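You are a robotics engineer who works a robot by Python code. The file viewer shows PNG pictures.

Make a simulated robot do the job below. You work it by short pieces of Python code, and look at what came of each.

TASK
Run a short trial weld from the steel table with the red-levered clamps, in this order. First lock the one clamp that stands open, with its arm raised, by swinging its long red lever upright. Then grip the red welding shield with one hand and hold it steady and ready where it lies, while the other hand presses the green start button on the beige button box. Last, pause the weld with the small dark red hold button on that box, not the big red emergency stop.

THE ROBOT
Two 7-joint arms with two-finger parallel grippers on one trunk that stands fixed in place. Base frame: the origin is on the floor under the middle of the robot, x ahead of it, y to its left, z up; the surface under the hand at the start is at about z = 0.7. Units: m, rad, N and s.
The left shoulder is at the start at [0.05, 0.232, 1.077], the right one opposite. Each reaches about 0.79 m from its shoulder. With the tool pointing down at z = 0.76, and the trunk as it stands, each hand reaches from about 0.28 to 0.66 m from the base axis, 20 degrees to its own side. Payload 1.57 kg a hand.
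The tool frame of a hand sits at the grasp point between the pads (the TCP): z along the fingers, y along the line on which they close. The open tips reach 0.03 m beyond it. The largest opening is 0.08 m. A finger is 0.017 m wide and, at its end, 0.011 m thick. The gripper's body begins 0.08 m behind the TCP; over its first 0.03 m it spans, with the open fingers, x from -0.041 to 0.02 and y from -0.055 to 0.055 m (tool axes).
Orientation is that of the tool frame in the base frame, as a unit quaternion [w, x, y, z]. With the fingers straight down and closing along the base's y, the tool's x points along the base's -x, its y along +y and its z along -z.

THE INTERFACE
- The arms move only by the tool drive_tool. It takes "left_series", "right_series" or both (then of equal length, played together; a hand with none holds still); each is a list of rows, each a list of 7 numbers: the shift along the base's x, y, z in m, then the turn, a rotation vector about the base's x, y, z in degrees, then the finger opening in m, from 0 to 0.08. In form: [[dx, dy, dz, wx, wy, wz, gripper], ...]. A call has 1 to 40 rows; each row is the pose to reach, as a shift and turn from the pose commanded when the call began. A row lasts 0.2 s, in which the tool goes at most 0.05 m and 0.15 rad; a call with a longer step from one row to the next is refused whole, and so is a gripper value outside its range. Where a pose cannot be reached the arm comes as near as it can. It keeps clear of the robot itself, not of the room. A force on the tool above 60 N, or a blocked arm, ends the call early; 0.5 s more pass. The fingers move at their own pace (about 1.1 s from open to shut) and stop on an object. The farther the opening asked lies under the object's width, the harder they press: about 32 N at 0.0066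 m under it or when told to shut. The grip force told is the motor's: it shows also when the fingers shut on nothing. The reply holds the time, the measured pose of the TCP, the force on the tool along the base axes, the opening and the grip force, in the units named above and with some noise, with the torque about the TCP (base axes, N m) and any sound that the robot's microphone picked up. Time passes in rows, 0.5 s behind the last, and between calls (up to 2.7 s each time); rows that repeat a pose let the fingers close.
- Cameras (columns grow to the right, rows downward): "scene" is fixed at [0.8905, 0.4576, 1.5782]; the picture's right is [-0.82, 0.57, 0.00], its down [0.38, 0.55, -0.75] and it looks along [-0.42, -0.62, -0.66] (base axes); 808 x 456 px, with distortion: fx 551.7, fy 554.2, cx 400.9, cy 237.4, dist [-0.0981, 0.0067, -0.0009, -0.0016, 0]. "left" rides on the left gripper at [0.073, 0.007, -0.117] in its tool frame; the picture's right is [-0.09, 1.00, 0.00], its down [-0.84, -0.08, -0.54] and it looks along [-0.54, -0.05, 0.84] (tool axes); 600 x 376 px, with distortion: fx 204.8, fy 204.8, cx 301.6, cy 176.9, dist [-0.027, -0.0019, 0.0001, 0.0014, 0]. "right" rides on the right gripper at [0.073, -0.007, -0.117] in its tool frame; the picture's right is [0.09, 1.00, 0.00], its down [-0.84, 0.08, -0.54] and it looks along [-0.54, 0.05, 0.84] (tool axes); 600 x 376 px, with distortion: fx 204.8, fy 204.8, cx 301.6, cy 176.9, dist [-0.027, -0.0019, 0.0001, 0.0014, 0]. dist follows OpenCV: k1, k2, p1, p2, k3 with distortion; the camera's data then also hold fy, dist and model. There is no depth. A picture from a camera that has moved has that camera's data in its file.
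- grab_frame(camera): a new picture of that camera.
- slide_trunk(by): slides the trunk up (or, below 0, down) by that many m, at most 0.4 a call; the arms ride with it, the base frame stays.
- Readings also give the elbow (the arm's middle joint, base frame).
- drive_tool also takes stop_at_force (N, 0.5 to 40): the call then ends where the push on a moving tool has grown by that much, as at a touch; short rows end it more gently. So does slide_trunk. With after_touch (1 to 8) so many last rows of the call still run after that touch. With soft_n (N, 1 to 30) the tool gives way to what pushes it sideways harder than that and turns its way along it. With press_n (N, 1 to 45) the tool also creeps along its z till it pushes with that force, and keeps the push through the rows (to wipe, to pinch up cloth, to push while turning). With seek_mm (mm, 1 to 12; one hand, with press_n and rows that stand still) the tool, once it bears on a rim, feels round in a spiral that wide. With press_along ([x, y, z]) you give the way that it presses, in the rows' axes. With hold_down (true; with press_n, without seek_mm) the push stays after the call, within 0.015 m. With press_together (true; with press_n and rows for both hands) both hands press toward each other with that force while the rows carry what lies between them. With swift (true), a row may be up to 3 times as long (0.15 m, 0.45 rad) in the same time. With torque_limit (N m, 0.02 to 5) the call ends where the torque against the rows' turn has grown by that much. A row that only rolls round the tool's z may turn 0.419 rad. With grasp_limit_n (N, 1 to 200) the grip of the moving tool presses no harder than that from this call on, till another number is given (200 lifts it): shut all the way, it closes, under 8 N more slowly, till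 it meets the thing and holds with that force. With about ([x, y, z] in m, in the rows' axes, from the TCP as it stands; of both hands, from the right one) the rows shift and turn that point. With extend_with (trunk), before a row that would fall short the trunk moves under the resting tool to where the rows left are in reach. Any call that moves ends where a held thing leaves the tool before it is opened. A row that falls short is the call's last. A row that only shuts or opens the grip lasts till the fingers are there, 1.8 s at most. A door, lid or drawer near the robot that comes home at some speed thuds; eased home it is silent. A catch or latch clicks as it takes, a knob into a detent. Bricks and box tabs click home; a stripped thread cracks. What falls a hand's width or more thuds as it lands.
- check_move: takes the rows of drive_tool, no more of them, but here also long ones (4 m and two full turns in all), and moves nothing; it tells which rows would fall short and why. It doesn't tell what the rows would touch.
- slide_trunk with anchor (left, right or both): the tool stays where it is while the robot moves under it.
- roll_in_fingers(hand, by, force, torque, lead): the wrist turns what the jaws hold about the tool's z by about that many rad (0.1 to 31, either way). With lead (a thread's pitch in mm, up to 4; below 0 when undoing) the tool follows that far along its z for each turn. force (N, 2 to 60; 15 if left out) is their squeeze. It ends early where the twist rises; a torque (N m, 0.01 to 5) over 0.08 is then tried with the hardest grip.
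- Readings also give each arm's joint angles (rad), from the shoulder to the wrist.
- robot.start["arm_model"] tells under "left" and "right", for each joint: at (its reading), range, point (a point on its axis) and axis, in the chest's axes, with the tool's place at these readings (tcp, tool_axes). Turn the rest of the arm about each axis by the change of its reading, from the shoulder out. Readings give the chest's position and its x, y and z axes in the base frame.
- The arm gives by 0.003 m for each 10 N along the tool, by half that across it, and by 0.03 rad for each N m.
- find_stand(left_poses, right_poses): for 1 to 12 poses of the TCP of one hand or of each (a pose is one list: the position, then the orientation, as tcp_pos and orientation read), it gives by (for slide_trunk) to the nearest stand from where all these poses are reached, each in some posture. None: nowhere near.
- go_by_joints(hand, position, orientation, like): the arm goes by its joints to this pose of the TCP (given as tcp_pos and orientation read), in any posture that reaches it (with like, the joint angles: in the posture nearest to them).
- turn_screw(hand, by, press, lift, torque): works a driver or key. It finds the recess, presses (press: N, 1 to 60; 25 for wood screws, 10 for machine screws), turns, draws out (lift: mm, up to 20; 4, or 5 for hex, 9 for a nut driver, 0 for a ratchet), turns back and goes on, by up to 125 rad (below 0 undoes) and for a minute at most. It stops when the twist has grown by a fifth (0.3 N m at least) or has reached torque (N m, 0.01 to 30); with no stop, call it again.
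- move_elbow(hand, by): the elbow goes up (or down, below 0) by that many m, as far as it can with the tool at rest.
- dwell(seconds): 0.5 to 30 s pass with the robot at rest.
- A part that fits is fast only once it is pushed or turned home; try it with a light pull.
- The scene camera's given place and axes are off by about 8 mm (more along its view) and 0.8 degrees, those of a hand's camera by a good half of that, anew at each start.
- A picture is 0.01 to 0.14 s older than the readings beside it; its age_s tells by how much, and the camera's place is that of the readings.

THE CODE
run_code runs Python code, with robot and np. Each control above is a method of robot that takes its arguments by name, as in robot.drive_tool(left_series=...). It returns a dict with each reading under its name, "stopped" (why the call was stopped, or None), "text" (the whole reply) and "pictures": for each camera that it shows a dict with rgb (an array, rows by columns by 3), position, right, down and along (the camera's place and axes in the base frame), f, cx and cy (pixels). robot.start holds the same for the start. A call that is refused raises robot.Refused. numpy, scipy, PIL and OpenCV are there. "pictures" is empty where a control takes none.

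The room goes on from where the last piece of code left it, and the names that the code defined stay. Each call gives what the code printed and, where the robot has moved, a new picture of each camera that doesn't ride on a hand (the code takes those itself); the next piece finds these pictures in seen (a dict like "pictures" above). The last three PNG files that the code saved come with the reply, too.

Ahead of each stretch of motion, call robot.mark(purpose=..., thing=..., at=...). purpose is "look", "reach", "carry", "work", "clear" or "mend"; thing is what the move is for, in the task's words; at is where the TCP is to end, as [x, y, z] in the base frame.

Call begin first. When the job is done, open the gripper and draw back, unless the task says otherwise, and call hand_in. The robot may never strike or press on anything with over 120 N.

Request:
begin()

```text
The code runs in /workdir/runs/start0.
time: 0.0
left_tcp_pos: [0.4078, -0.0559, 1.1752]
left_orientation: [0.0, -0.001, 1.0, 0.0]
left_contact_force: [0.1, 0.1, -0.6]
left_moment: [-0.01, -0.02, 0.0]
left_finger_gap: 0.0803
left_grasp_force: 0.1
left_joint angles: [2.229, -0.171, -1.45, 0.773, -1.08, 2.011, -2.044]
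left_elbow: [0.275, 0.1613, 1.2553]
right_tcp_pos: [0.3313, -0.3474, 1.1136]
right_orientation: [-0.001, 0.001, 1.0, 0.0]
right_contact_force: [0.1, 0.4, 0.3]
right_moment: [0.02, 0.01, 0.03]
right_finger_gap: 0.08
right_grasp_force: 0.0
right_joint angles: [-0.094, 2.171, 0.555, 1.801, -0.873, 1.787, -2.628]
right_elbow: [0.0828, -0.4707, 1.2508]
trunk travel left (down, up): [-0.245, 0.197]
chest position: [0.0, -0.0002, 1.0756]
chest axes: [[1.0, 0.0, 0.0], [0.0, 1.0, 0.0], [0.0, 0.0, 1.0]]
at 0 s; pictures: scene
```

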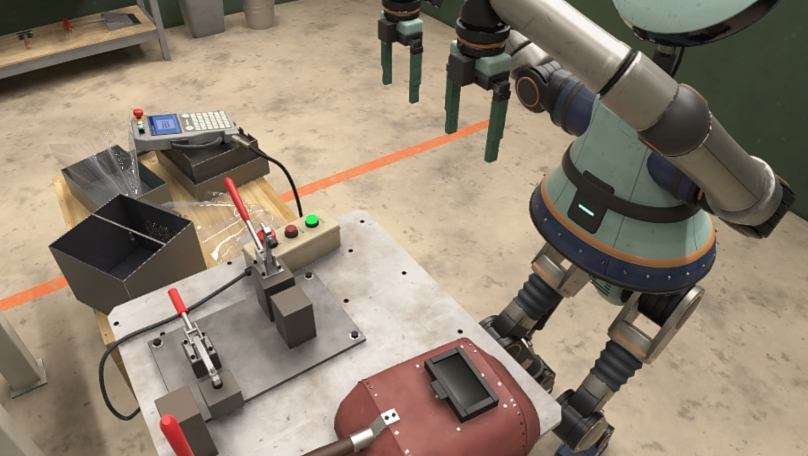

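```python
from PIL import Image
import cv2, json
print(robot.start.keys())
P={}
for c in ['scene','left','right']:
    r=robot.grab_frame(camera=c)
    P[c]=r['pictures'][c]
    print({k:v for k,v in P[c].items() if k!='rgb'})
    im=Image.fromarray(P[c]['rgb'])
    im.resize((im.width*2,im.height*2),Image.LANCZOS).save(f'{c}0.png')
print(robot.start['arm_model'])
```

```text
dict_keys(['stopped', 'text', 'time', 'left_tcp_pos', 'left_orientation', 'left_contact_force', 'left_moment', 'left_finger_gap', 'left_grasp_force', 'left_joint angles', 'left_elbow', 'right_tcp_pos', 'right_orientation', 'right_contact_force', 'right_moment', 'right_finger_gap', 'right_grasp_force', 'right_joint angles', 'right_elbow', 'trunk travel left (down, up)', 'chest position', 'chest axes', 'pictures', 'arm_model'])
{'position': array([0.8905, 0.4576, 1.5782]), 'right': array([-0.8234,  0.5674,  0.    ]), 'down': array([ 0.3768,  0.5469, -0.7476]), 'along': array([-0.4242, -0.6156, -0.6642]), 'f': 551.7, 'cx': 400.9, 'cy': 237.4, 'fy': 554.2, 'dist': array([-0.0981,  0.0067, -0.0009, -0.0016,  0.    ]), 'model': 'radial', 'age_s': 0.08}
{'position': array([ 0.3351, -0.0486,  1.2925]), 'right': array([ 0.0924,  0.9957, -0.0018]), 'down': array([ 0.8368, -0.0767,  0.542 ]), 'along': array([ 0.5396, -0.0516, -0.8403]), 'f': 204.8, 'cx': 301.6, 'cy': 176.9, 'fy': 204.8, 'dist': array([-0.027 , -0.0019,  0.0001,  0.0014,  0.    ]), 'model': 'radial', 'age_s': 0.1}
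{'position': array([ 0.2565, -0.3535,  1.2299]), 'right': array([-0.0899,  0.9959,  0.0014]), 'down': array([0.8366, 0.0748, 0.5428]), 'along': array([ 0.5405,  0.05  , -0.8399]), 'f': 204.8, 'cx': 301.6, 'cy': 176.9, 'fy': 204.8, 'dist': array([-0.027 , -0.0019,  0.0001,  0.0014,  0.    ]), 'model': 'radial', 'age_s': 0.094}
{'left': {'at': [2.22844, -0.17104, -1.44985, 0.77266, -1.08036, 2.00992, -2.04396], 'range': [[-1.15192, 2.96706], [-0.40143, 2.56563], [-2.56563, 2.56563], [0.03491, 2.51327], [-2.86234, 2.86234], [-2.00713, 2.00713], [-3.00197, 3.00197]], 'point': [[0.05, 0.1677, 0.0], [0.05, 0.2321, 0.0], [0.1189, 0.2171, 0.0532], [0.2755, 0.1624, 0.1772], [0.3271, 0.1006, 0.2246], [0.4072, -0.0553, 0.3071], [0.4072, -0.0554, 0.2521]], 'axis': [[0.0, -1.0, 0.0], [-0.6113, 0.0, 0.7914], [-0.7798, 0.1702, -0.6024], [0.5906, -0.1189, -0.7982], [-0.4135, 0.8047, -0.4259], [0.8895, 0.457, -0.0002], [-0.0002, 0.0008, 1.0]], 'slides': [False, False, False, False, False, False, False], 'tcp': [0.4073, -0.0555, 0.0971], 'tool_axes': [[-1.0, -0.0015, -0.0002], [-0.0015, 1.0, -0.0008], [0.0002, -0.0008, -1.0]]}, 'right': {'at': [-0.09338, 2.17171, 0.55484, 1.80083, -0.87197, 1.78774, -2.62916], 'range': [[-1.15192, 2.96706], [-0.40143, 2.56563], [-2.56563, 2.56563], [0.03491, 2.51327], [-2.86234, 2.86234], [-2.00713, 2.00713], [-3.00197, 3.00197]], 'point': [[0.05, -0.1677, 0.0], [0.05, -0.2321, 0.0], [0.0547, -0.305, 0.0497], [0.0833, -0.4691, 0.1728], [0.166, -0.4402, 0.2051], [0.331, -0.3475, 0.2469], [0.331, -0.3475, 0.1919]], 'axis': [[0.0, -1.0, 0.0], [-0.9956, 0.0, 0.0933], [0.0527, -0.8249, 0.5629], [-0.4592, 0.4805, 0.7472], [0.8514, 0.4781, 0.2158], [-0.4895, 0.872, -0.0005], [0.0007, -0.0002, -1.0]], 'slides': [False, False, False, False, False, False, False], 'tcp':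 [0.3311, -0.3476, 0.0369], 'tool_axes': [[-1.0, 0.001, -0.0007], [0.001, 1.0, -0.0002], [0.0007, -0.0002, -1.0]]}}
at 0 s; pictures: scene0.png, left0.png, right0.png
```

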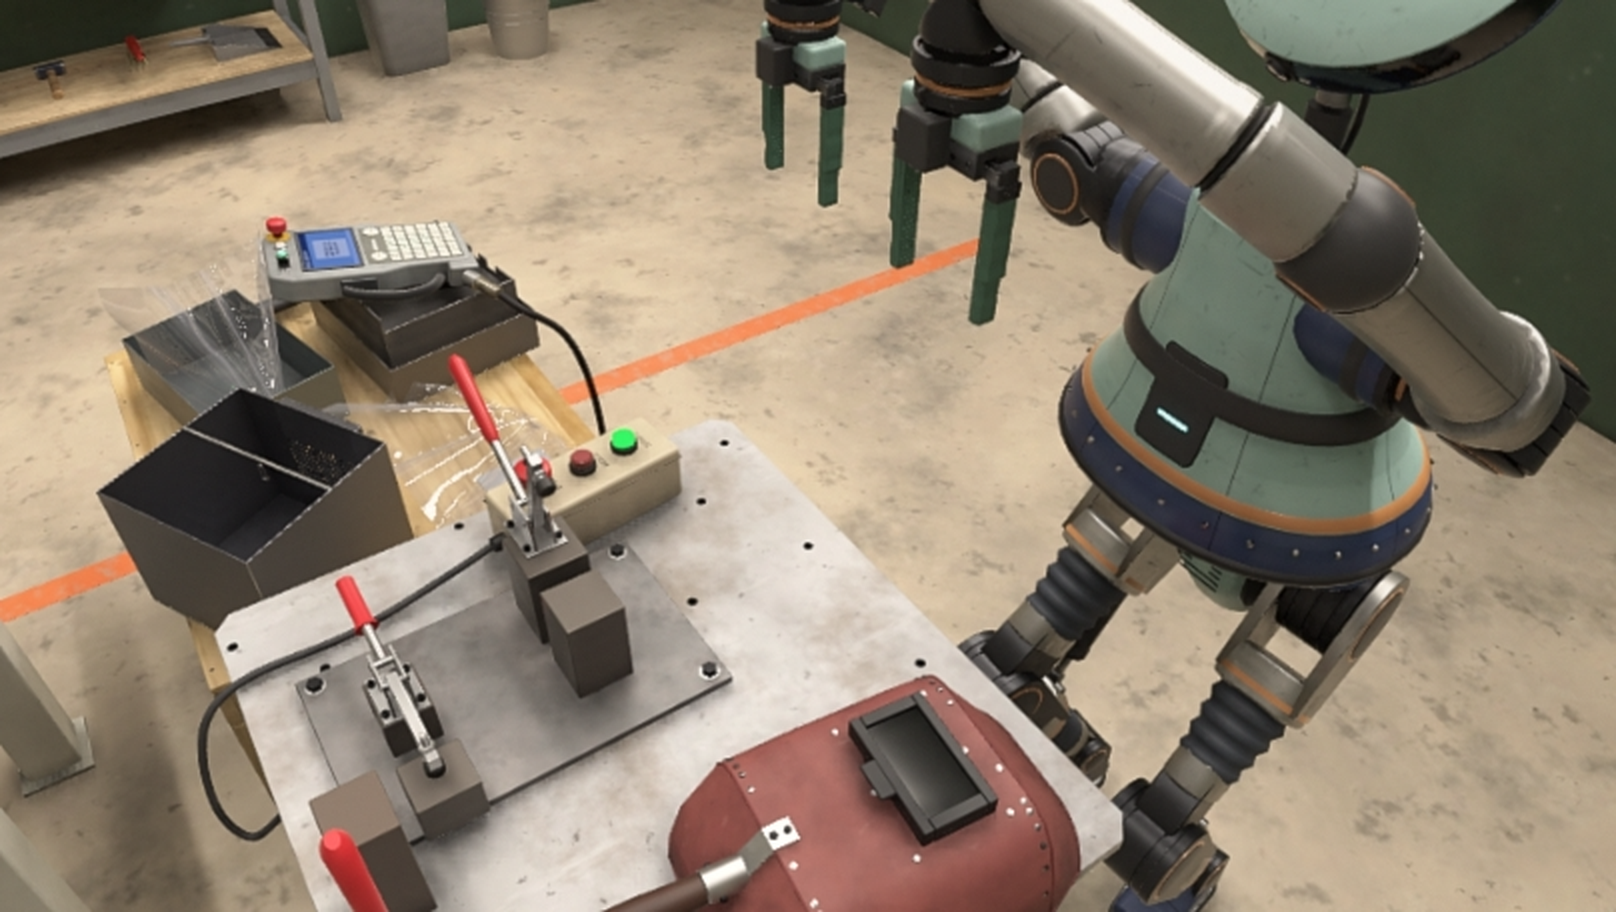

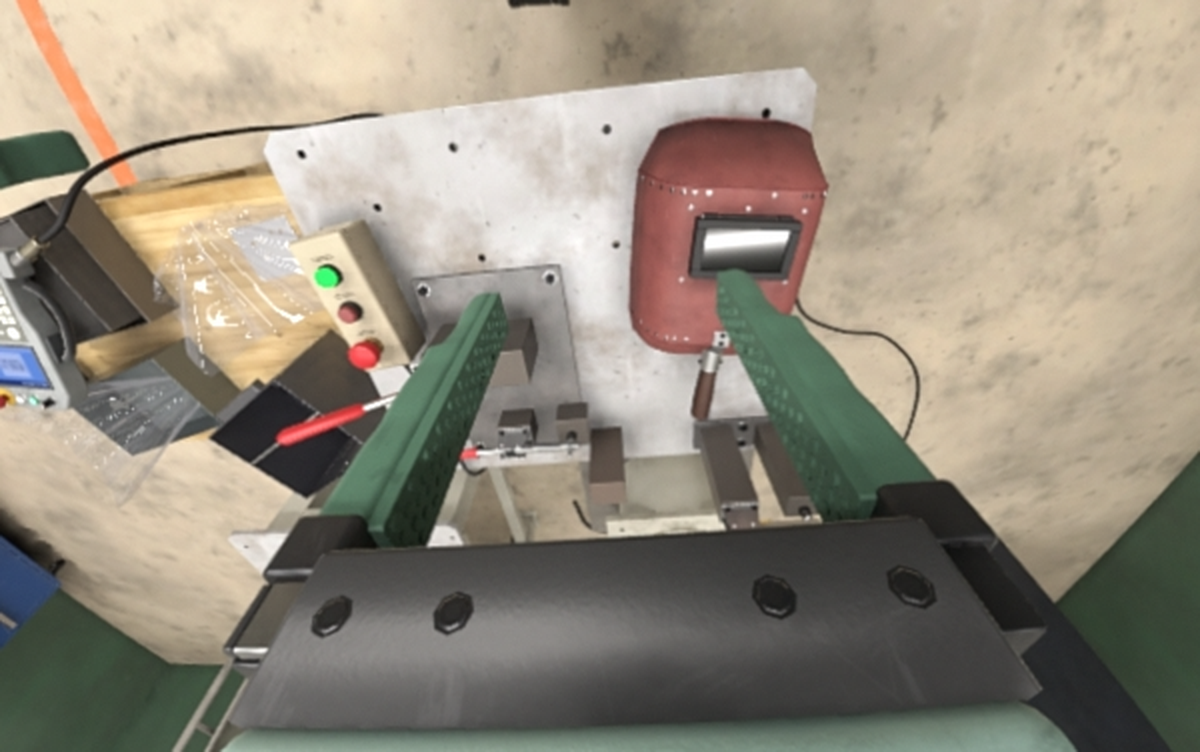

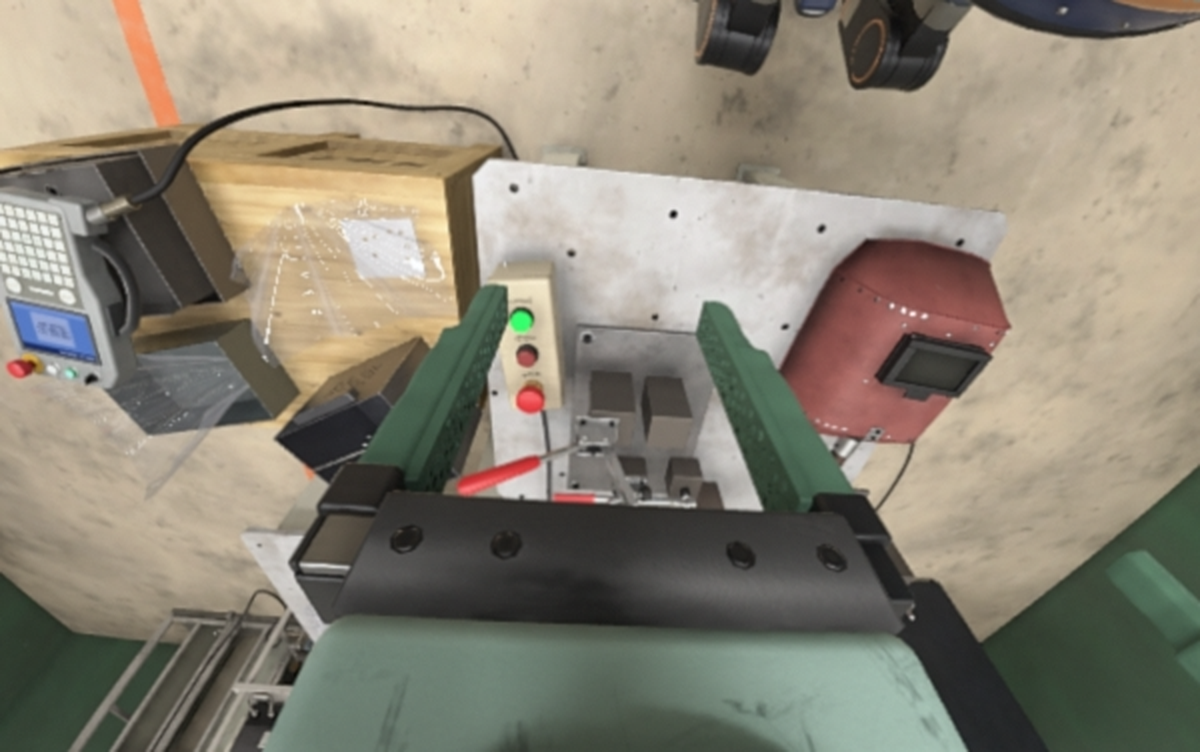

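```python
def crop(p,x0,y0,x1,y1,s,name,grid=10):
    im=Image.fromarray(p['rgb']).crop((x0,y0,x1,y1)).resize(((x1-x0)*s,(y1-y0)*s),Image.BICUBIC)
    a=np.array(im).copy()
    if grid:
        for x in range((x0//grid+1)*grid,x1,grid):
            X=int((x-x0+0.5)*s); cv2.line(a,(X,0),(X,8),(255,255,0),1); cv2.putText(a,str(x),(X-12,20),cv2.FONT_HERSHEY_SIMPLEX,0.38,(0,255,255),1)
        for y in range((y0//grid+1)*grid,y1,grid):
            Y=int((y-y0+0.5)*s); cv2.line(a,(0,Y),(8,Y),(255,255,0),1); cv2.putText(a,str(y),(10,Y+4),cv2.FONT_HERSHEY_SIMPLEX,0.38,(0,255,255),1)
        for x in range((x0//grid+1)*grid,x1,grid):
            for y in range((y0//grid+1)*grid,y1,grid):
                cv2.circle(a,(int((x-x0+0.5)*s),int((y-y0+0.5)*s)),1,(0,255,255),-1)
    Image.fromarray(a).save(name)
crop(P['scene'],205,165,355,325,7,'a.png')
crop(P['right'],215,140,365,265,8,'b.png')
crop(P['left'],125,105,305,245,7,'c.png')
```

```text
at 0 s; pictures: a.png, b.png, c.png
```

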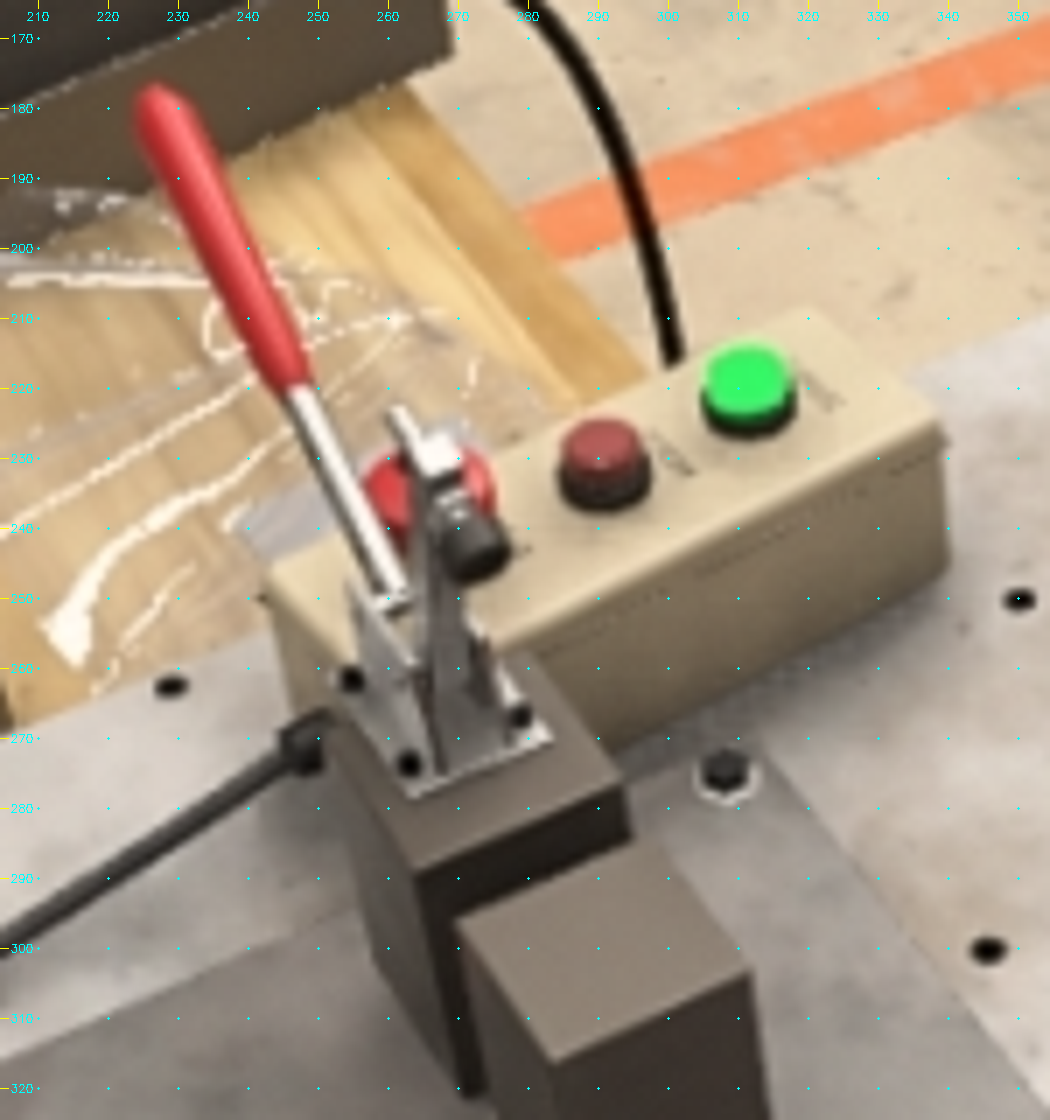

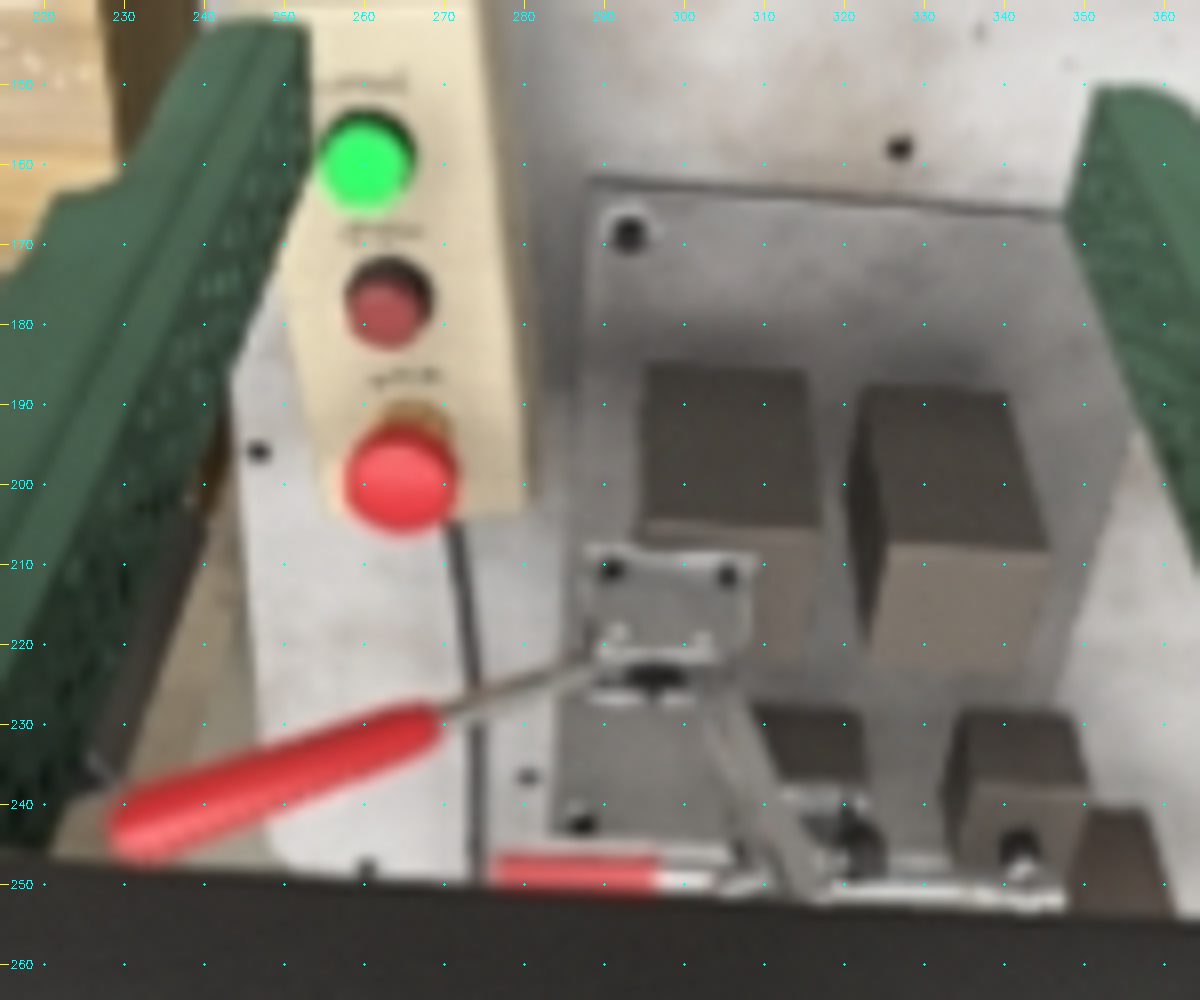

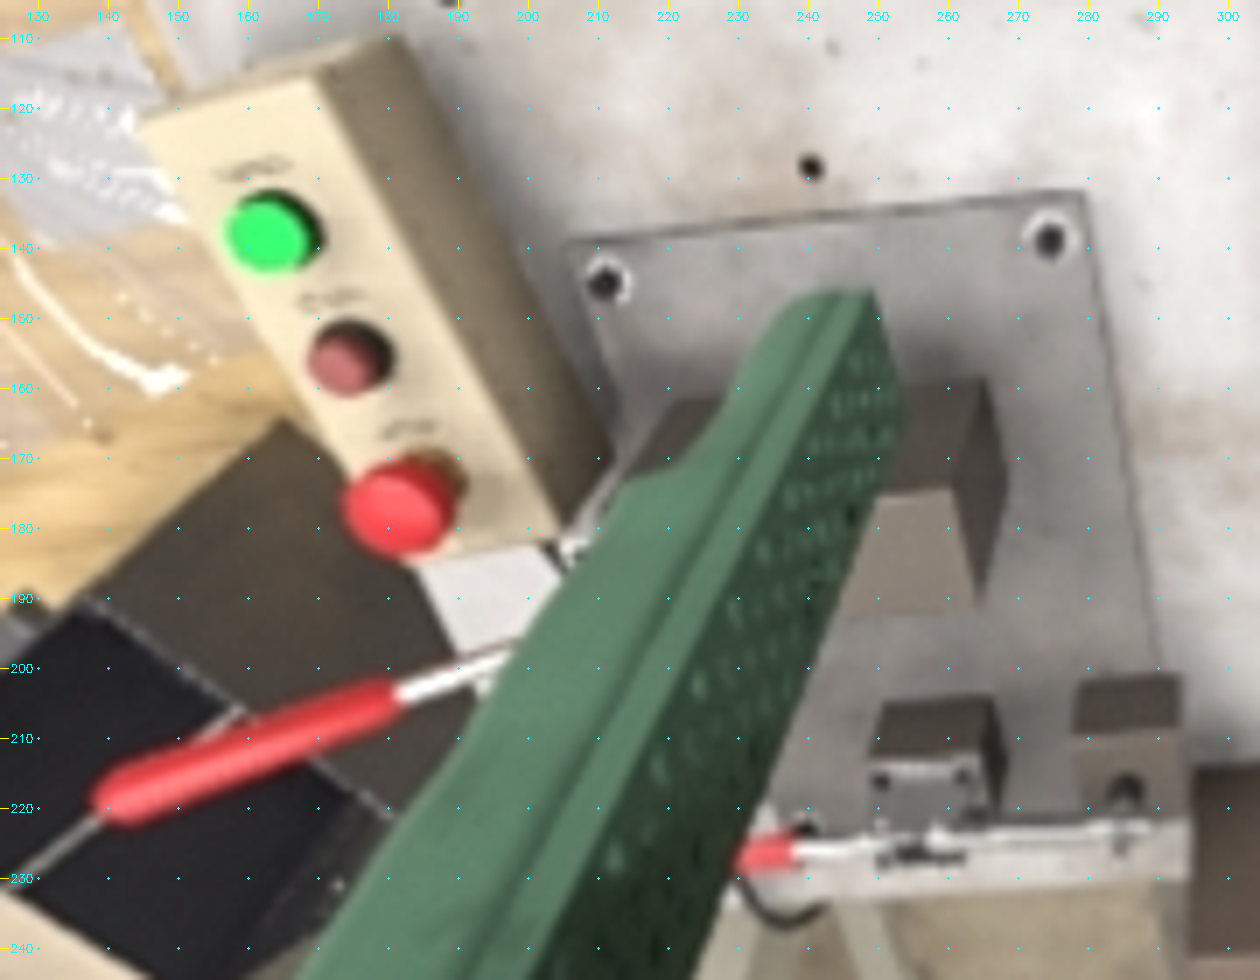

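```python
from scipy.spatial.transform import Rotation as Rot
from scipy.optimize import least_squares
def K(p): return np.array([[p['f'],0,p['cx']],[0,p['fy'],p['cy']],[0,0,1.]])
def Rm(p): return np.stack([p['right'],p['down'],p['along']],1)
def ray(p,uv):
    n=cv2.undistortPoints(np.array([[uv]],float),K(p),np.array(p['dist'],float))[0,0]
    d=Rm(p)@np.array([n[0],n[1],1]); return np.array(p['position']),d/np.linalg.norm(d)
def proj(p,X):
    X=np.atleast_2d(X).astype(float); c=(X-p['position'])@Rm(p)
    uv,_=cv2.projectPoints(c,np.zeros(3),np.zeros(3),K(p),np.array(p['dist'],float)); return uv[:,0].squeeze()
def tri(obs):
    A=np.zeros((3,3));b=np.zeros(3)
    for p,uv in obs:
        o,d=ray(p,uv);M=np.eye(3)-np.outer(d,d);A+=M;b+=M@o
    X=np.linalg.solve(A,b)
    return X,[np.round(proj(p,X)-uv,1) for p,uv in obs]
def onz(p,uv,z):
    o,d=ray(p,uv);return o+d*(z-o[2])/d[2]
def dark(p,uv,r=4):
    g=p['rgb'].astype(float).mean(2);x,y=int(round(uv[0])),int(round(uv[1]))
    for i in range(2):
        w=g[y-r:y+r+1,x-r:x+r+1]; t=(np.median(w)+w.min())/2; m=np.clip(t-w,0,None)
        yy,xx=np.mgrid[y-r:y+r+1,x-r:x+r+1]; c=((xx*m).sum()/m.sum(),(yy*m).sum()/m.sum()); x,y=int(round(c[0])),int(round(c[1]))
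    return c
np.set_printoptions(precision=4,suppress=True)
S,L,R=P['scene'],P['left'],P['right']
pts={
'h1':dict(scene=(362,221),left=(150.5,77),right=(256.5,94)),
'h2':dict(scene=(350.5,250),left=(188,103.5),right=(285.5,126.5)),
'h3':dict(scene=(404,273),left=(226,73.5),right=(336.5,107)),
'h4':dict(scene=(346,300.5),left=(240.5,128.5),right=(327,158)),
'h5':dict(scene=(460,331),left=(303,64.5),right=(410.5,114)),
'h6':dict(left=(382.5,56),right=(479.5,121)),
'h7':dict(left=(307.5,122),right=(392,163)),
'h8':dict(scene=(229,262.5),right=(247,196)),
'b1':dict(scene=(308,275),left=(211,145),right=(293,169)),
'b2':dict(scene=(354.5,334),left=(274.5,139)),
}
for k,v in pts.items():
    for c in v: v[c]=dark(P[c],v[c])
pts.update({
'green':dict(scene=(311.3,218.7),left=(162.8,138.4),right=(260,160.5)),
'hold':dict(scene=(290.6,228.3),left=(173.3,156.6),right=(262.4,178.9)),
'estop':dict(scene=(266,234.5),left=(181.2,178),right=(264.6,200.2)),
'levtip':dict(scene=(227.2,180.5),left=(142,218.3),right=(232.7,242.7)),
'levred':dict(scene=(246.6,220.3),left=(181.3,203.9),right=(269.3,229.4)),
'blk1':dict(scene=(311.7,303),left=(260.3,174.6),right=(345.2,208.3)),
'blk2':dict(scene=(296,284.5),right=(325.7,207.6)),
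'blk3':dict(scene=(283.8,316),left=(264,192.4),right=(341,224)),
'cb1':dict(scene=(278.7,267),right=(305.5,211.5)),
})
for k,v in pts.items():
    print(k,*tri([(P[c],v[c]) for c in v]))
```

```text
h1 [ 0.3672 -0.4603  0.6964] [array([3. , 0.2]), array([1.4, 2.3]), array([-2.1,  0.1])]
h2 [ 0.445  -0.385   0.6952] [array([3.2, 0.6]), array([0.5, 1.8]), array([-1.7,  0.3])]
h3 [ 0.3815 -0.2566  0.6933] [array([3.5, 0.2]), array([0.1, 2.3]), array([-1.5,  0.2])]
h4 [ 0.5327 -0.2565  0.693 ] [array([3.6, 1.1]), array([-0.4,  1.3]), array([-1.4,  0.7])]
h5 [ 0.3813 -0.055   0.6904] [array([4. , 0.5]), array([-1.7,  2.7]), array([-0.4, -0. ])]
h6 [0.3829 0.155  0.6812] [array([-1.2,  3.3]), array([ 2.2, -2.4])]
h7 [ 0.5325 -0.0498  0.6832] [array([-0. ,  0.2]), array([ 0.1, -0.2])]
h8 [ 0.7013 -0.5173  0.6898] [array([0.8, 0.6]), array([-0.5,  0.5])]
b1 [ 0.5708 -0.355   0.7071] [array([3.2, 1. ]), array([0.3, 0.9]), array([-1.7,  0.9])]
b2 [ 0.5726 -0.1591  0.7012] [array([2.3, 1.3]), array([-1.2,  1.2])]
green [ 0.5091 -0.4396  0.7824] [array([3.2, 1.1]), array([0.7, 1.1]), array([-2.3,  1.1])]
hold [ 0.5636 -0.4341  0.7835] [array([3.1, 1.5]), array([0.4, 0.8]), array([-2.1,  1.3])]
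estop [ 0.6235 -0.4268  0.8002] [array([3. , 1.6]), array([0.5, 0.1]), array([-2.2,  1.8])]
levtip [ 0.6618 -0.4861  0.9198] [array([3.4, 2.7]), array([ 1.3, -0.3]), array([-3.6,  3.3])]
levred [ 0.6621 -0.406   0.8708] [array([3.6, 2.3]), array([ 0.7, -0.3]), array([-2.8,  2.8])]
blk1 [ 0.6334 -0.1989  0.799 ] [array([3.4, 2.2]), array([-1.2,  0.1]), array([-1. ,  1.8])]
blk2 [ 0.6354 -0.2571  0.8008] [array([3.9, 1.7]), array([-2.1,  2.1])]
blk3 [ 0.6929 -0.1987  0.802 ] [array([2.4, 2. ]), array([-0.9, -0.5]), array([-0.6,  1.8])]
cb1 [ 0.6462 -0.3119  0.8094] [array([3.2, 1.8]), array([-1.8,  1.9])]
at 0 s; pictures: none, as the robot has not moved
```

```python
crop(S,370,50,530,175,7,'a.png')
crop(S,280,325,560,456,5,'b.png')
crop(L,305,45,430,275,5,'c.png')
```

```text
at 0 s; pictures: a.png, b.png, c.png
```

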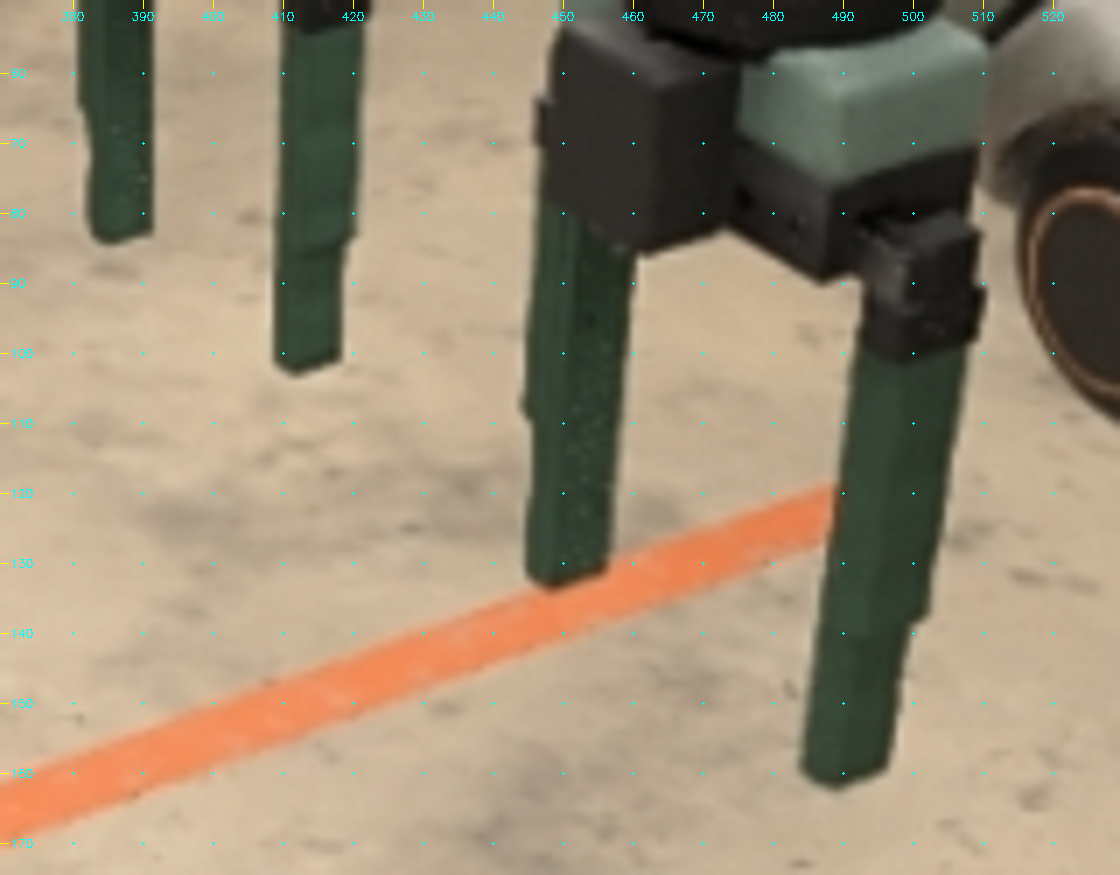

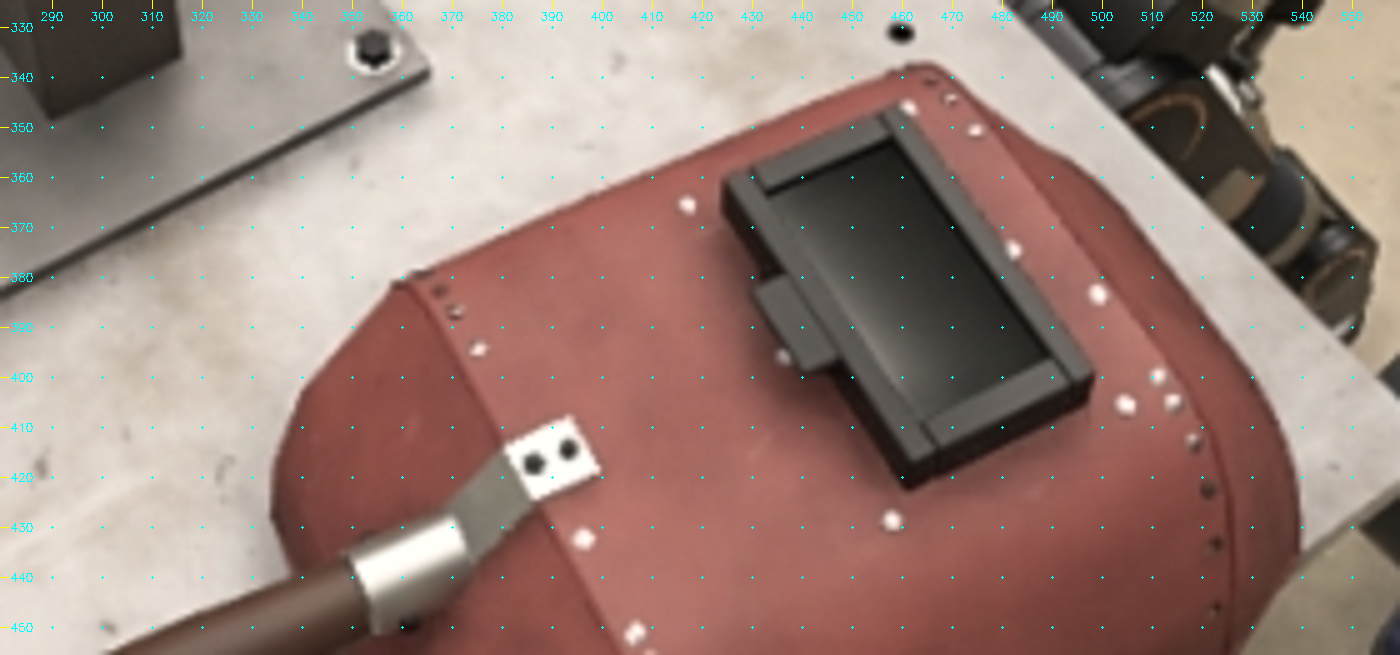

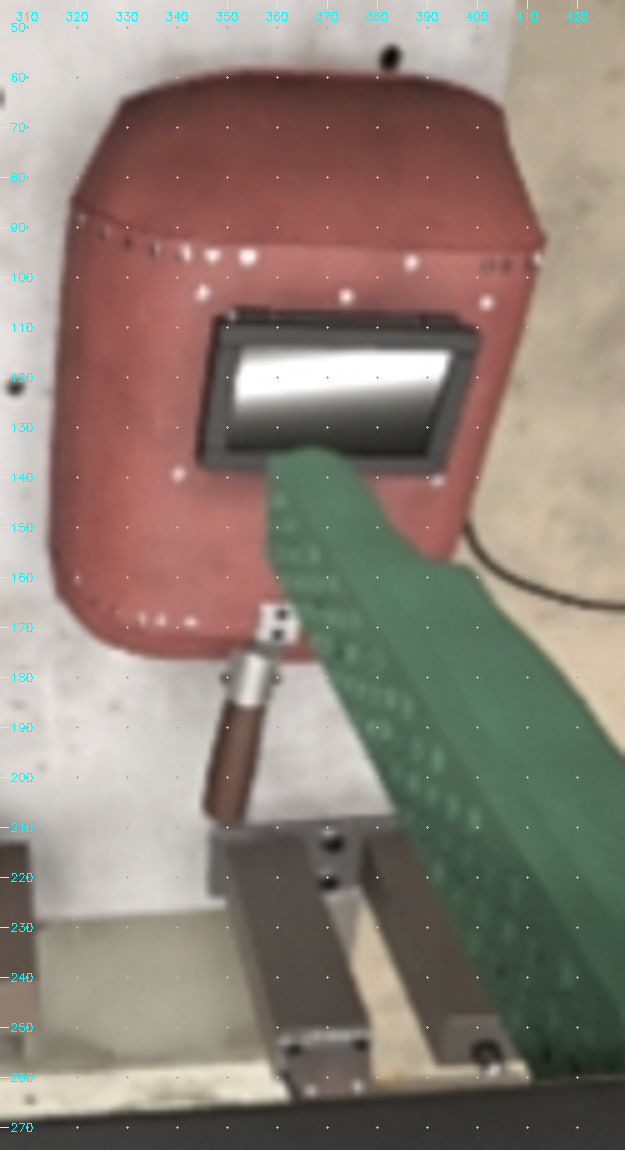

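```python
st=robot.start
def qR(q): return Rot.from_quat([q[1],q[2],q[3],q[0]])
def Rq(r): q=r.as_quat(); return [q[3],q[0],q[1],q[2]]
ctrl=[]
for h,uvs in (('left',[(450.6,131.2),(490.1,159.2)]),('right',[(386.8,82.3),(413.6,100.9)])):
    for sgn,uv in zip((-1,1),uvs):
        X=np.array(st[h+'_tcp_pos'])+qR(st[h+'_orientation']).apply([0,sgn*0.0455,0.03])
        print(h,proj(S,X),uv); ctrl.append((X,uv))
pts.update({
's1':dict(scene=(393.2,414.4),left=(360.8,167.3)),
's2':dict(scene=(386.3,417.3),left=(360,171.4)),
'r1':dict(scene=(417,365.5),left=(340.3,139.2)),
'r2':dict(scene=(458,428.7),left=(392,140.7)),
'r3':dict(scene=(461.2,346),left=(345.1,103)),
'r4':dict(scene=(504.8,405.4),left=(401.9,105)),
'fer':dict(scene=(353,443.5),left=(353.3,185.3)),
})
def adj(p,x):
    q=dict(p);M=Rm(p)@Rot.from_rotvec(x[3:]).as_matrix()
    q['position']=p['position']+Rm(p)@x[:3];q['right'],q['down'],q['along']=M.T;return q
PIC={'scene':('scene',S),'left':('left',L),'right':('right',R)}
def bundle():
    names=list(pts);X0=np.array([tri([(PIC[c][1],pts[k][c]) for c in pts[k]])[0] for k in names])
    def f(x):
        C=dict(scene=x[:6],left=x[6:12],right=x[12:18]);X=x[19:].reshape(-1,3);r=[]
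        Q={n:adj(p,C[c]) for n,(c,p) in PIC.items()}
        for k,Xk in zip(names,X):
            for c,uv in pts[k].items(): r+=list((proj(Q[c],Xk)-uv)/0.5)
            if k[0]=='h' and k[1:].isdigit(): r.append((Xk[2]-x[18])/0.0005)
        for Xc,uv in ctrl: r+=list((proj(Q['scene'],Xc)-uv)/0.8)
        r+=list(x[:3]/[.005,.005,.009])+list(x[3:6]/.009)+list(x[6:9]/.003)+list(x[9:12]/.006)+list(x[12:15]/.003)+list(x[15:18]/.006)
        return np.array(r)
    s=least_squares(f,np.r_[np.zeros(18),0.7,X0.ravel()],loss='soft_l1',x_scale=0.01)
    x=s.x;print('cost',s.cost,len(s.fun),'table',x[18]);print(x[:18].reshape(3,6))
    return dict(scene=x[:6],left=x[6:12],right=x[12:18]),dict(zip(names,x[19:].reshape(-1,3)))
C,W=bundle()
Q={n:adj(p,C[c]) for n,(c,p) in PIC.items()}
for k,v in pts.items(): print(k,W[k],[np.round(proj(Q[c],W[k])-v[c],1) for c in v])
for Xc,uv in ctrl: print(proj(Q['scene'],Xc)-uv)
crop(S,140,275,280,456,6,'a.png')
crop(R,385,190,475,260,10,'b.png')
crop(S,240,215,300,295,14,'c.png',5)
```

```text
left [453.5151 129.3122] (450.6, 131.2)
left [493.6696 156.7377] (490.1, 159.2)
right [389.7661  82.7327] (386.8, 82.3)
right [416.495  100.6868] (413.6, 100.9)
cost 35.441662198385934 164 table 0.6999992495205902
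[[ 0.0013 -0.0033  0.0045 -0.0015  0.0072 -0.0118]
 [-0.0005  0.0003  0.0095 -0.0013 -0.0028  0.0016]
 [-0.0016  0.0022 -0.0117 -0.0043  0.0037  0.0002]]
h1 [ 0.3659 -0.456   0.7   ] [array([-0.1, -0.2]), array([0.1, 0. ]), array([ 0.1, -0.1])]
h2 [ 0.4433 -0.3802  0.7   ] [array([-0.1, -0. ]), array([0. , 0.1]), array([ 0.1, -0.3])]
h3 [ 0.3803 -0.252   0.7   ] [array([ 0.2, -0.1]), array([ 0.2, -0.1]), array([-0.3,  0.3])]
h4 [ 0.53   -0.2518  0.7   ] [array([0. , 0.1]), array([0.1, 0.1]), array([-0.1, -0.2])]
h5 [ 0.3801 -0.0522  0.7   ] [array([ 0.3, -0. ]), array([-0., -0.]), array([-0.2,  0.3])]
h6 [0.3821 0.1462 0.7   ] [array([-0.1,  0.8]), array([ 0.2, -1.3])]
h7 [ 0.5293 -0.0517  0.7   ] [array([ 0.1, -0.2]), array([-0.2,  0.2])]
h8 [ 0.6951 -0.4997  0.7   ] [array([-0.4, -0.5]), array([ 4.6, -0.6])]
b1 [ 0.5679 -0.3496  0.7133] [array([-0.1, -0.2]), array([0.3, 0. ]), array([-0. , -0.2])]
b2 [ 0.5675 -0.1534  0.7102] [array([-0.2, -0.1]), array([ 0.2, -0.2])]
green [ 0.5073 -0.4347  0.7864] [array([-0. ,  0.1]), array([-0.3,  0.1]), array([ 0.2, -0.1])]
hold [ 0.5611 -0.4288  0.7882] [array([-0.1,  0.1]), array([-0.3,  0.2]), array([ 0.3, -0.2])]
estop [ 0.6204 -0.4213  0.805 ] [array([-0.1, -0.1]), array([-0. , -0.2]), array([0.1, 0. ])]
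levtip [ 0.6589 -0.4812  0.923 ] [array([0.4, 0.5]), array([-0. ,  0.2]), array([-0.4,  0.3])]
levred [ 0.6589 -0.4011  0.8753] [array([0.3, 0.2]), array([ 0., -0.]), array([-0.5,  0.4])]
blk1 [ 0.6293 -0.1948  0.8067] [array([0.1, 0.2]), array([-0.4, -0.1]), array([0.1, 0.2])]
blk2 [ 0.6322 -0.2521  0.8075] [array([0.4, 0.2]), array([-0.6,  0.6])]
blk3 [ 0.6876 -0.1941  0.8094] [array([-0.6, -0.2]), array([ 0.1, -0.6]), array([ 0.6, -0.1])]
cb1 [ 0.6426 -0.3067  0.8153] [array([0., 0.]), array([-0.,  0.])]
s1 [0.632  0.0806 0.8078] [array([0.1, 0. ]), array([-0.2,  0.1])]
s2 [0.644  0.0792 0.8087] [array([0.1, 0. ]), array([-0.1,  0.1])]
r1 [0.5468 0.0255 0.8054] [array([0.1, 0. ]), array([-0.2,  0.1])]
r2 [0.5626 0.1555 0.8048] [array([-0., -0.]), array([ 0., -0.])]
r3 [0.4597 0.0359 0.8057] [array([0.2, 0. ]), array([-0.2,  0.2])]
r4 [0.4756 0.1661 0.8048] [array([-0., -0.]), array([ 0., -0.])]
fer [0.7039 0.0753 0.7829] [array([-0.4, -0.1]), array([ 2.1, -1.2])]
[-0.3759 -0.499 ]
[ 0.0972 -0.2918]
[0.1063 0.3984]
[-0.0938  0.2558]
at 0 s; pictures: a.png, b.png, c.png
```

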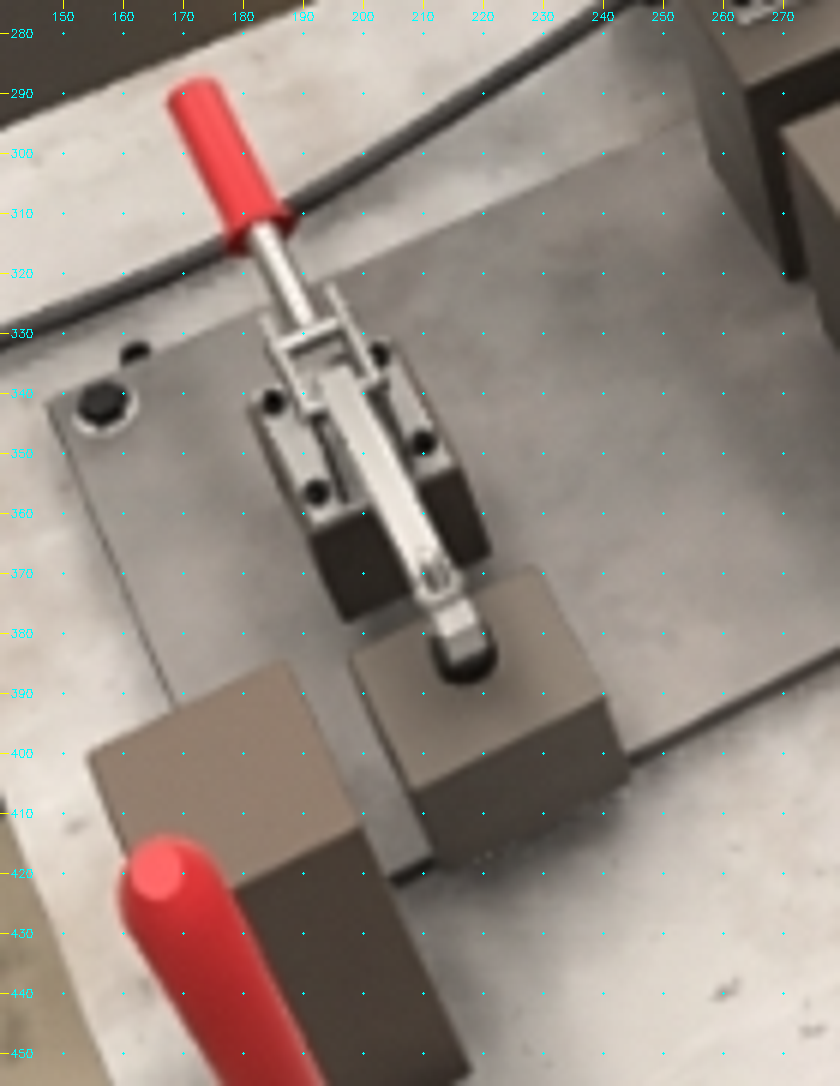

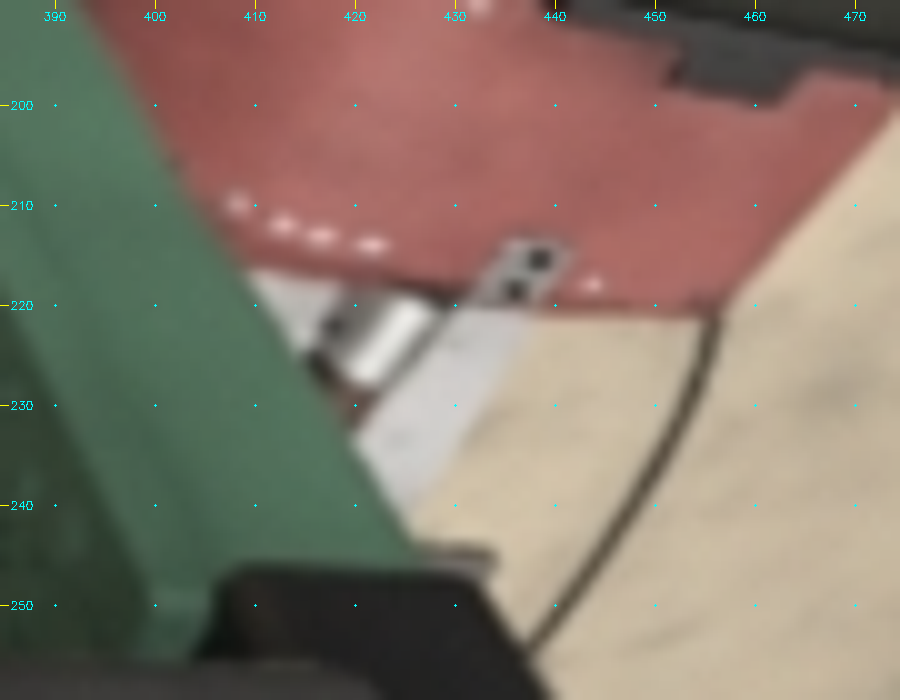

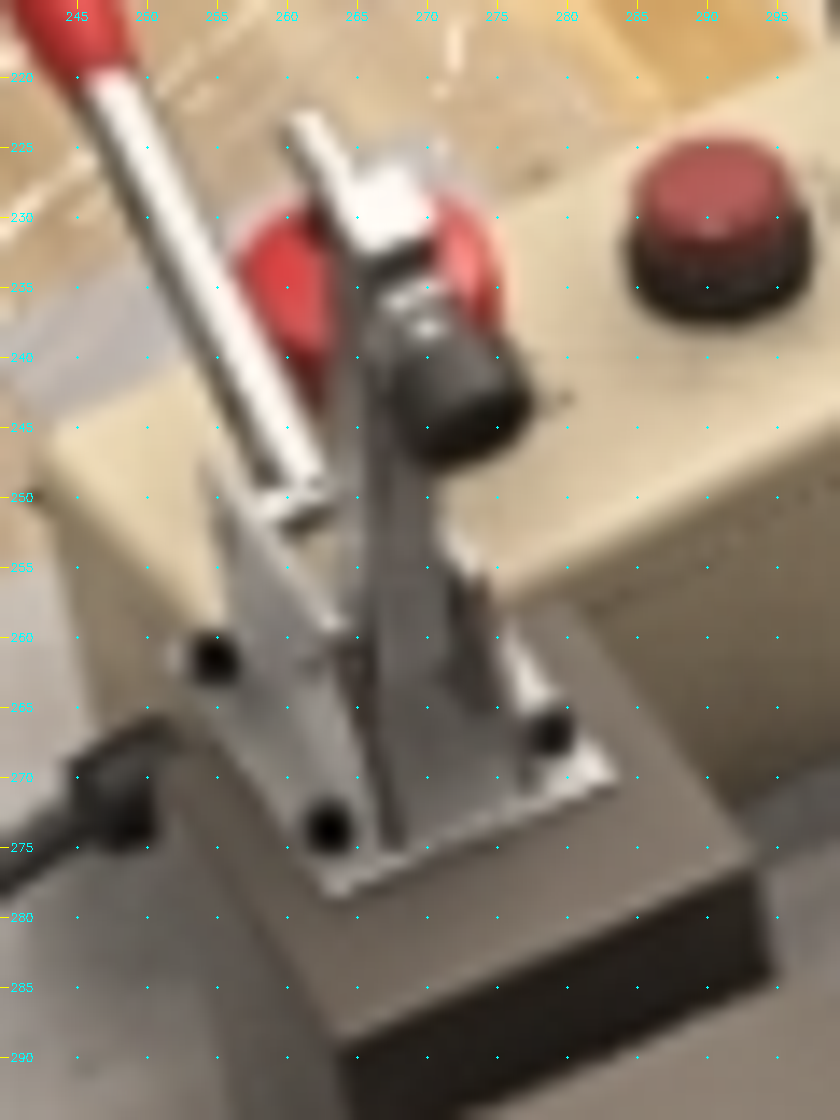

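```python
pts['h8']=dict(scene=(229,262.5),right=(246.9,196))
pts['h6']=dict(left=(382.6,56.1),right=(479.5,120.7))
pts['s1']['right']=(438.4,215.4);pts['s2']['right']=(436,218.5)
pts['cb2']=dict(scene=(156.3,341.6),right=(287.3,242.5))
pts['cb3']=dict(scene=(210,348),left=(262.2,215.5))
pts['cb4']=dict(scene=(202.8,333.5),left=(250.4,216))
pts['h9']=dict(scene=(162,333.3),right=(280.5,236.7))
pts.pop('fer')
C,W=bundle()
Q={n:adj(p,C[c]) for n,(c,p) in PIC.items()}
for k,v in pts.items(): print(k,W[k],[np.round(proj(Q[c],W[k])-v[c],1) for c in v])
for h in ('left','right'):
    for sgn in (-1,1):
        X=np.array(st[h+'_tcp_pos'])+qR(st[h+'_orientation']).apply([[0.0085,sgn*0.04,0.03],[-0.0085,sgn*0.04,0.03]])
        print(h,proj(P[h],X).round(1).tolist(),proj(Q[h],X).round(1).tolist())
def onx(p,uv,x):
    o,d=ray(p,uv);return o+d*(x-o[0])/d[0]
for uv in [(292,218.5),(302,219.5)]: print('pin',onx(Q['right'],uv,0.648))
for uv in [(254.7,261.6),(263,273.8),(278.7,267)]: print('bolt',onz(Q['scene'],uv,0.815))
print(onx(Q['scene'],(261,250),0.659),onx(Q['right'],(289,222.5),0.659),onx(Q['scene'],(267,229),0.659),onx(Q['scene'],(273,244),0.659))
print('camL in scene',proj(Q['scene'],L['position']),proj(Q['scene'],R['position']))
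crop(S,360,0,580,170,5,'a.png',0)
```

```text
cost 17.15724010586541 181 table 0.698979263399914
[[ 0.0013 -0.0028  0.0034 -0.0013  0.0075 -0.0138]
 [-0.0017 -0.      0.0085 -0.0009 -0.0003  0.002 ]
 [-0.0003  0.0021 -0.0114 -0.0031  0.0009  0.0022]]
h1 [ 0.3652 -0.4562  0.6989] [array([-0. , -0.2]), array([0.1, 0. ]), array([ 0., -0.])]
h2 [ 0.4428 -0.3804  0.699 ] [array([-0.1, -0.1]), array([0.1, 0.1]), array([ 0.1, -0.2])]
h3 [ 0.3797 -0.2521  0.699 ] [array([ 0.1, -0.1]), array([ 0.2, -0. ]), array([-0.3,  0.1])]
h4 [ 0.5296 -0.2519  0.699 ] [array([-0., -0.]), array([0.1, 0.1]), array([-0. , -0.2])]
h5 [ 0.3794 -0.0521  0.699 ] [array([0.1, 0. ]), array([-0. ,  0.1]), array([-0.1, -0.1])]
h6 [0.3785 0.1472 0.699 ] [array([-0. , -0.1]), array([-0. ,  0.2])]
h7 [ 0.5292 -0.0517  0.699 ] [array([-0. , -0.1]), array([-0. ,  0.1])]
h8 [ 0.695  -0.4976  0.699 ] [array([-0.1, -0.1]), array([ 0.1, -0.1])]
b1 [ 0.5676 -0.35    0.7117] [array([-0.2, -0.2]), array([ 0.3, -0. ]), array([ 0. , -0.3])]
b2 [ 0.567  -0.1532  0.7091] [array([-0.2, -0.1]), array([ 0.3, -0.3])]
green [ 0.5069 -0.4353  0.7851] [array([-0. ,  0.1]), array([-0.2,  0.1]), array([ 0.1, -0. ])]
hold [ 0.5609 -0.4294  0.7867] [array([-0.1,  0.1]), array([-0.3,  0.1]), array([ 0.3, -0.2])]
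estop [ 0.6203 -0.422   0.8034] [array([-0.2, -0.1]), array([ 0. , -0.2]), array([0.1, 0. ])]
levtip [ 0.659  -0.4822  0.9216] [array([0.4, 0.4]), array([0. , 0.1]), array([-0.5,  0.3])]
levred [ 0.659  -0.4018  0.8738] [array([0.3, 0.2]), array([ 0.1, -0.1]), array([-0.5,  0.4])]
blk1 [ 0.6292 -0.195   0.8054] [array([-0.1,  0.1]), array([-0.4, -0.2]), array([0.3, 0.2])]
blk2 [ 0.6321 -0.2524  0.806 ] [array([0.4, 0.1]), array([-0.5,  0.5])]
blk3 [ 0.6877 -0.1942  0.8079] [array([-0.8, -0.2]), array([ 0.1, -0.6]), array([ 0.8, -0.2])]
cb1 [ 0.6425 -0.3071  0.8138] [array([-0., -0.]), array([ 0., -0.])]
s1 [0.6316 0.0816 0.8075] [array([0.1, 0. ]), array([-0. ,  0.2]), array([-0.1, -0. ])]
s2 [0.6437 0.08   0.8081] [array([-0.,  0.]), array([-0.,  0.]), array([ 0.1, -0.1])]
r1 [0.5463 0.026  0.8046] [array([0.1, 0. ]), array([-0.1,  0.1])]
r2 [0.562  0.1563 0.8044] [array([-0., -0.]), array([ 0., -0.])]
r3 [0.459  0.0363 0.805 ] [array([0.2, 0. ]), array([-0.2,  0.1])]
r4 [0.4748 0.1668 0.8045] [array([-0., -0.]), array([ 0., -0.])]
cb2 [ 0.9024 -0.3506  0.7129] [array([-0., -0.]), array([ 0., -0.])]
cb3 [ 0.8216 -0.2348  0.7635] [array([0.1, 0.1]), array([-0.2,  0.2])]
cb4 [ 0.8211 -0.2763  0.7617] [array([-0., -0.]), array([ 0., -0.])]
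h9 [ 0.8866 -0.3783  0.699 ] [array([-0.1, -0.1]), array([ 0.1, -0.2])]
left [[249.7, 148.5], [254.4, 167.1]] [[249.2, 146.9], [254.2, 166.5]]
left [[352.2, 139.5], [351.4, 159.1]] [[357.4, 137.1], [356.4, 157.9]]
right [[249.7, 142.3], [250.6, 161.7]] [[253.3, 141.6], [254.0, 159.7]]
right [[352.1, 150.9], [347.5, 169.4]] [[348.9, 149.4], [344.8, 166.8]]
pin [ 0.648  -0.3437  0.8389]
pin [ 0.648  -0.3166  0.8403]
bolt [ 0.6763 -0.3458  0.815 ]
bolt [ 0.6763 -0.3055  0.815 ]
bolt [ 0.6429 -0.3058  0.815 ]
[ 0.659  -0.3461  0.8372] [ 0.659  -0.351   0.8436] [ 0.659  -0.2817  0.9381] [ 0.659  -0.2635  0.9161]
camL in scene [523.9303  38.4334] [432.7769   7.7006]
at 0 s; pictures: a.png
```

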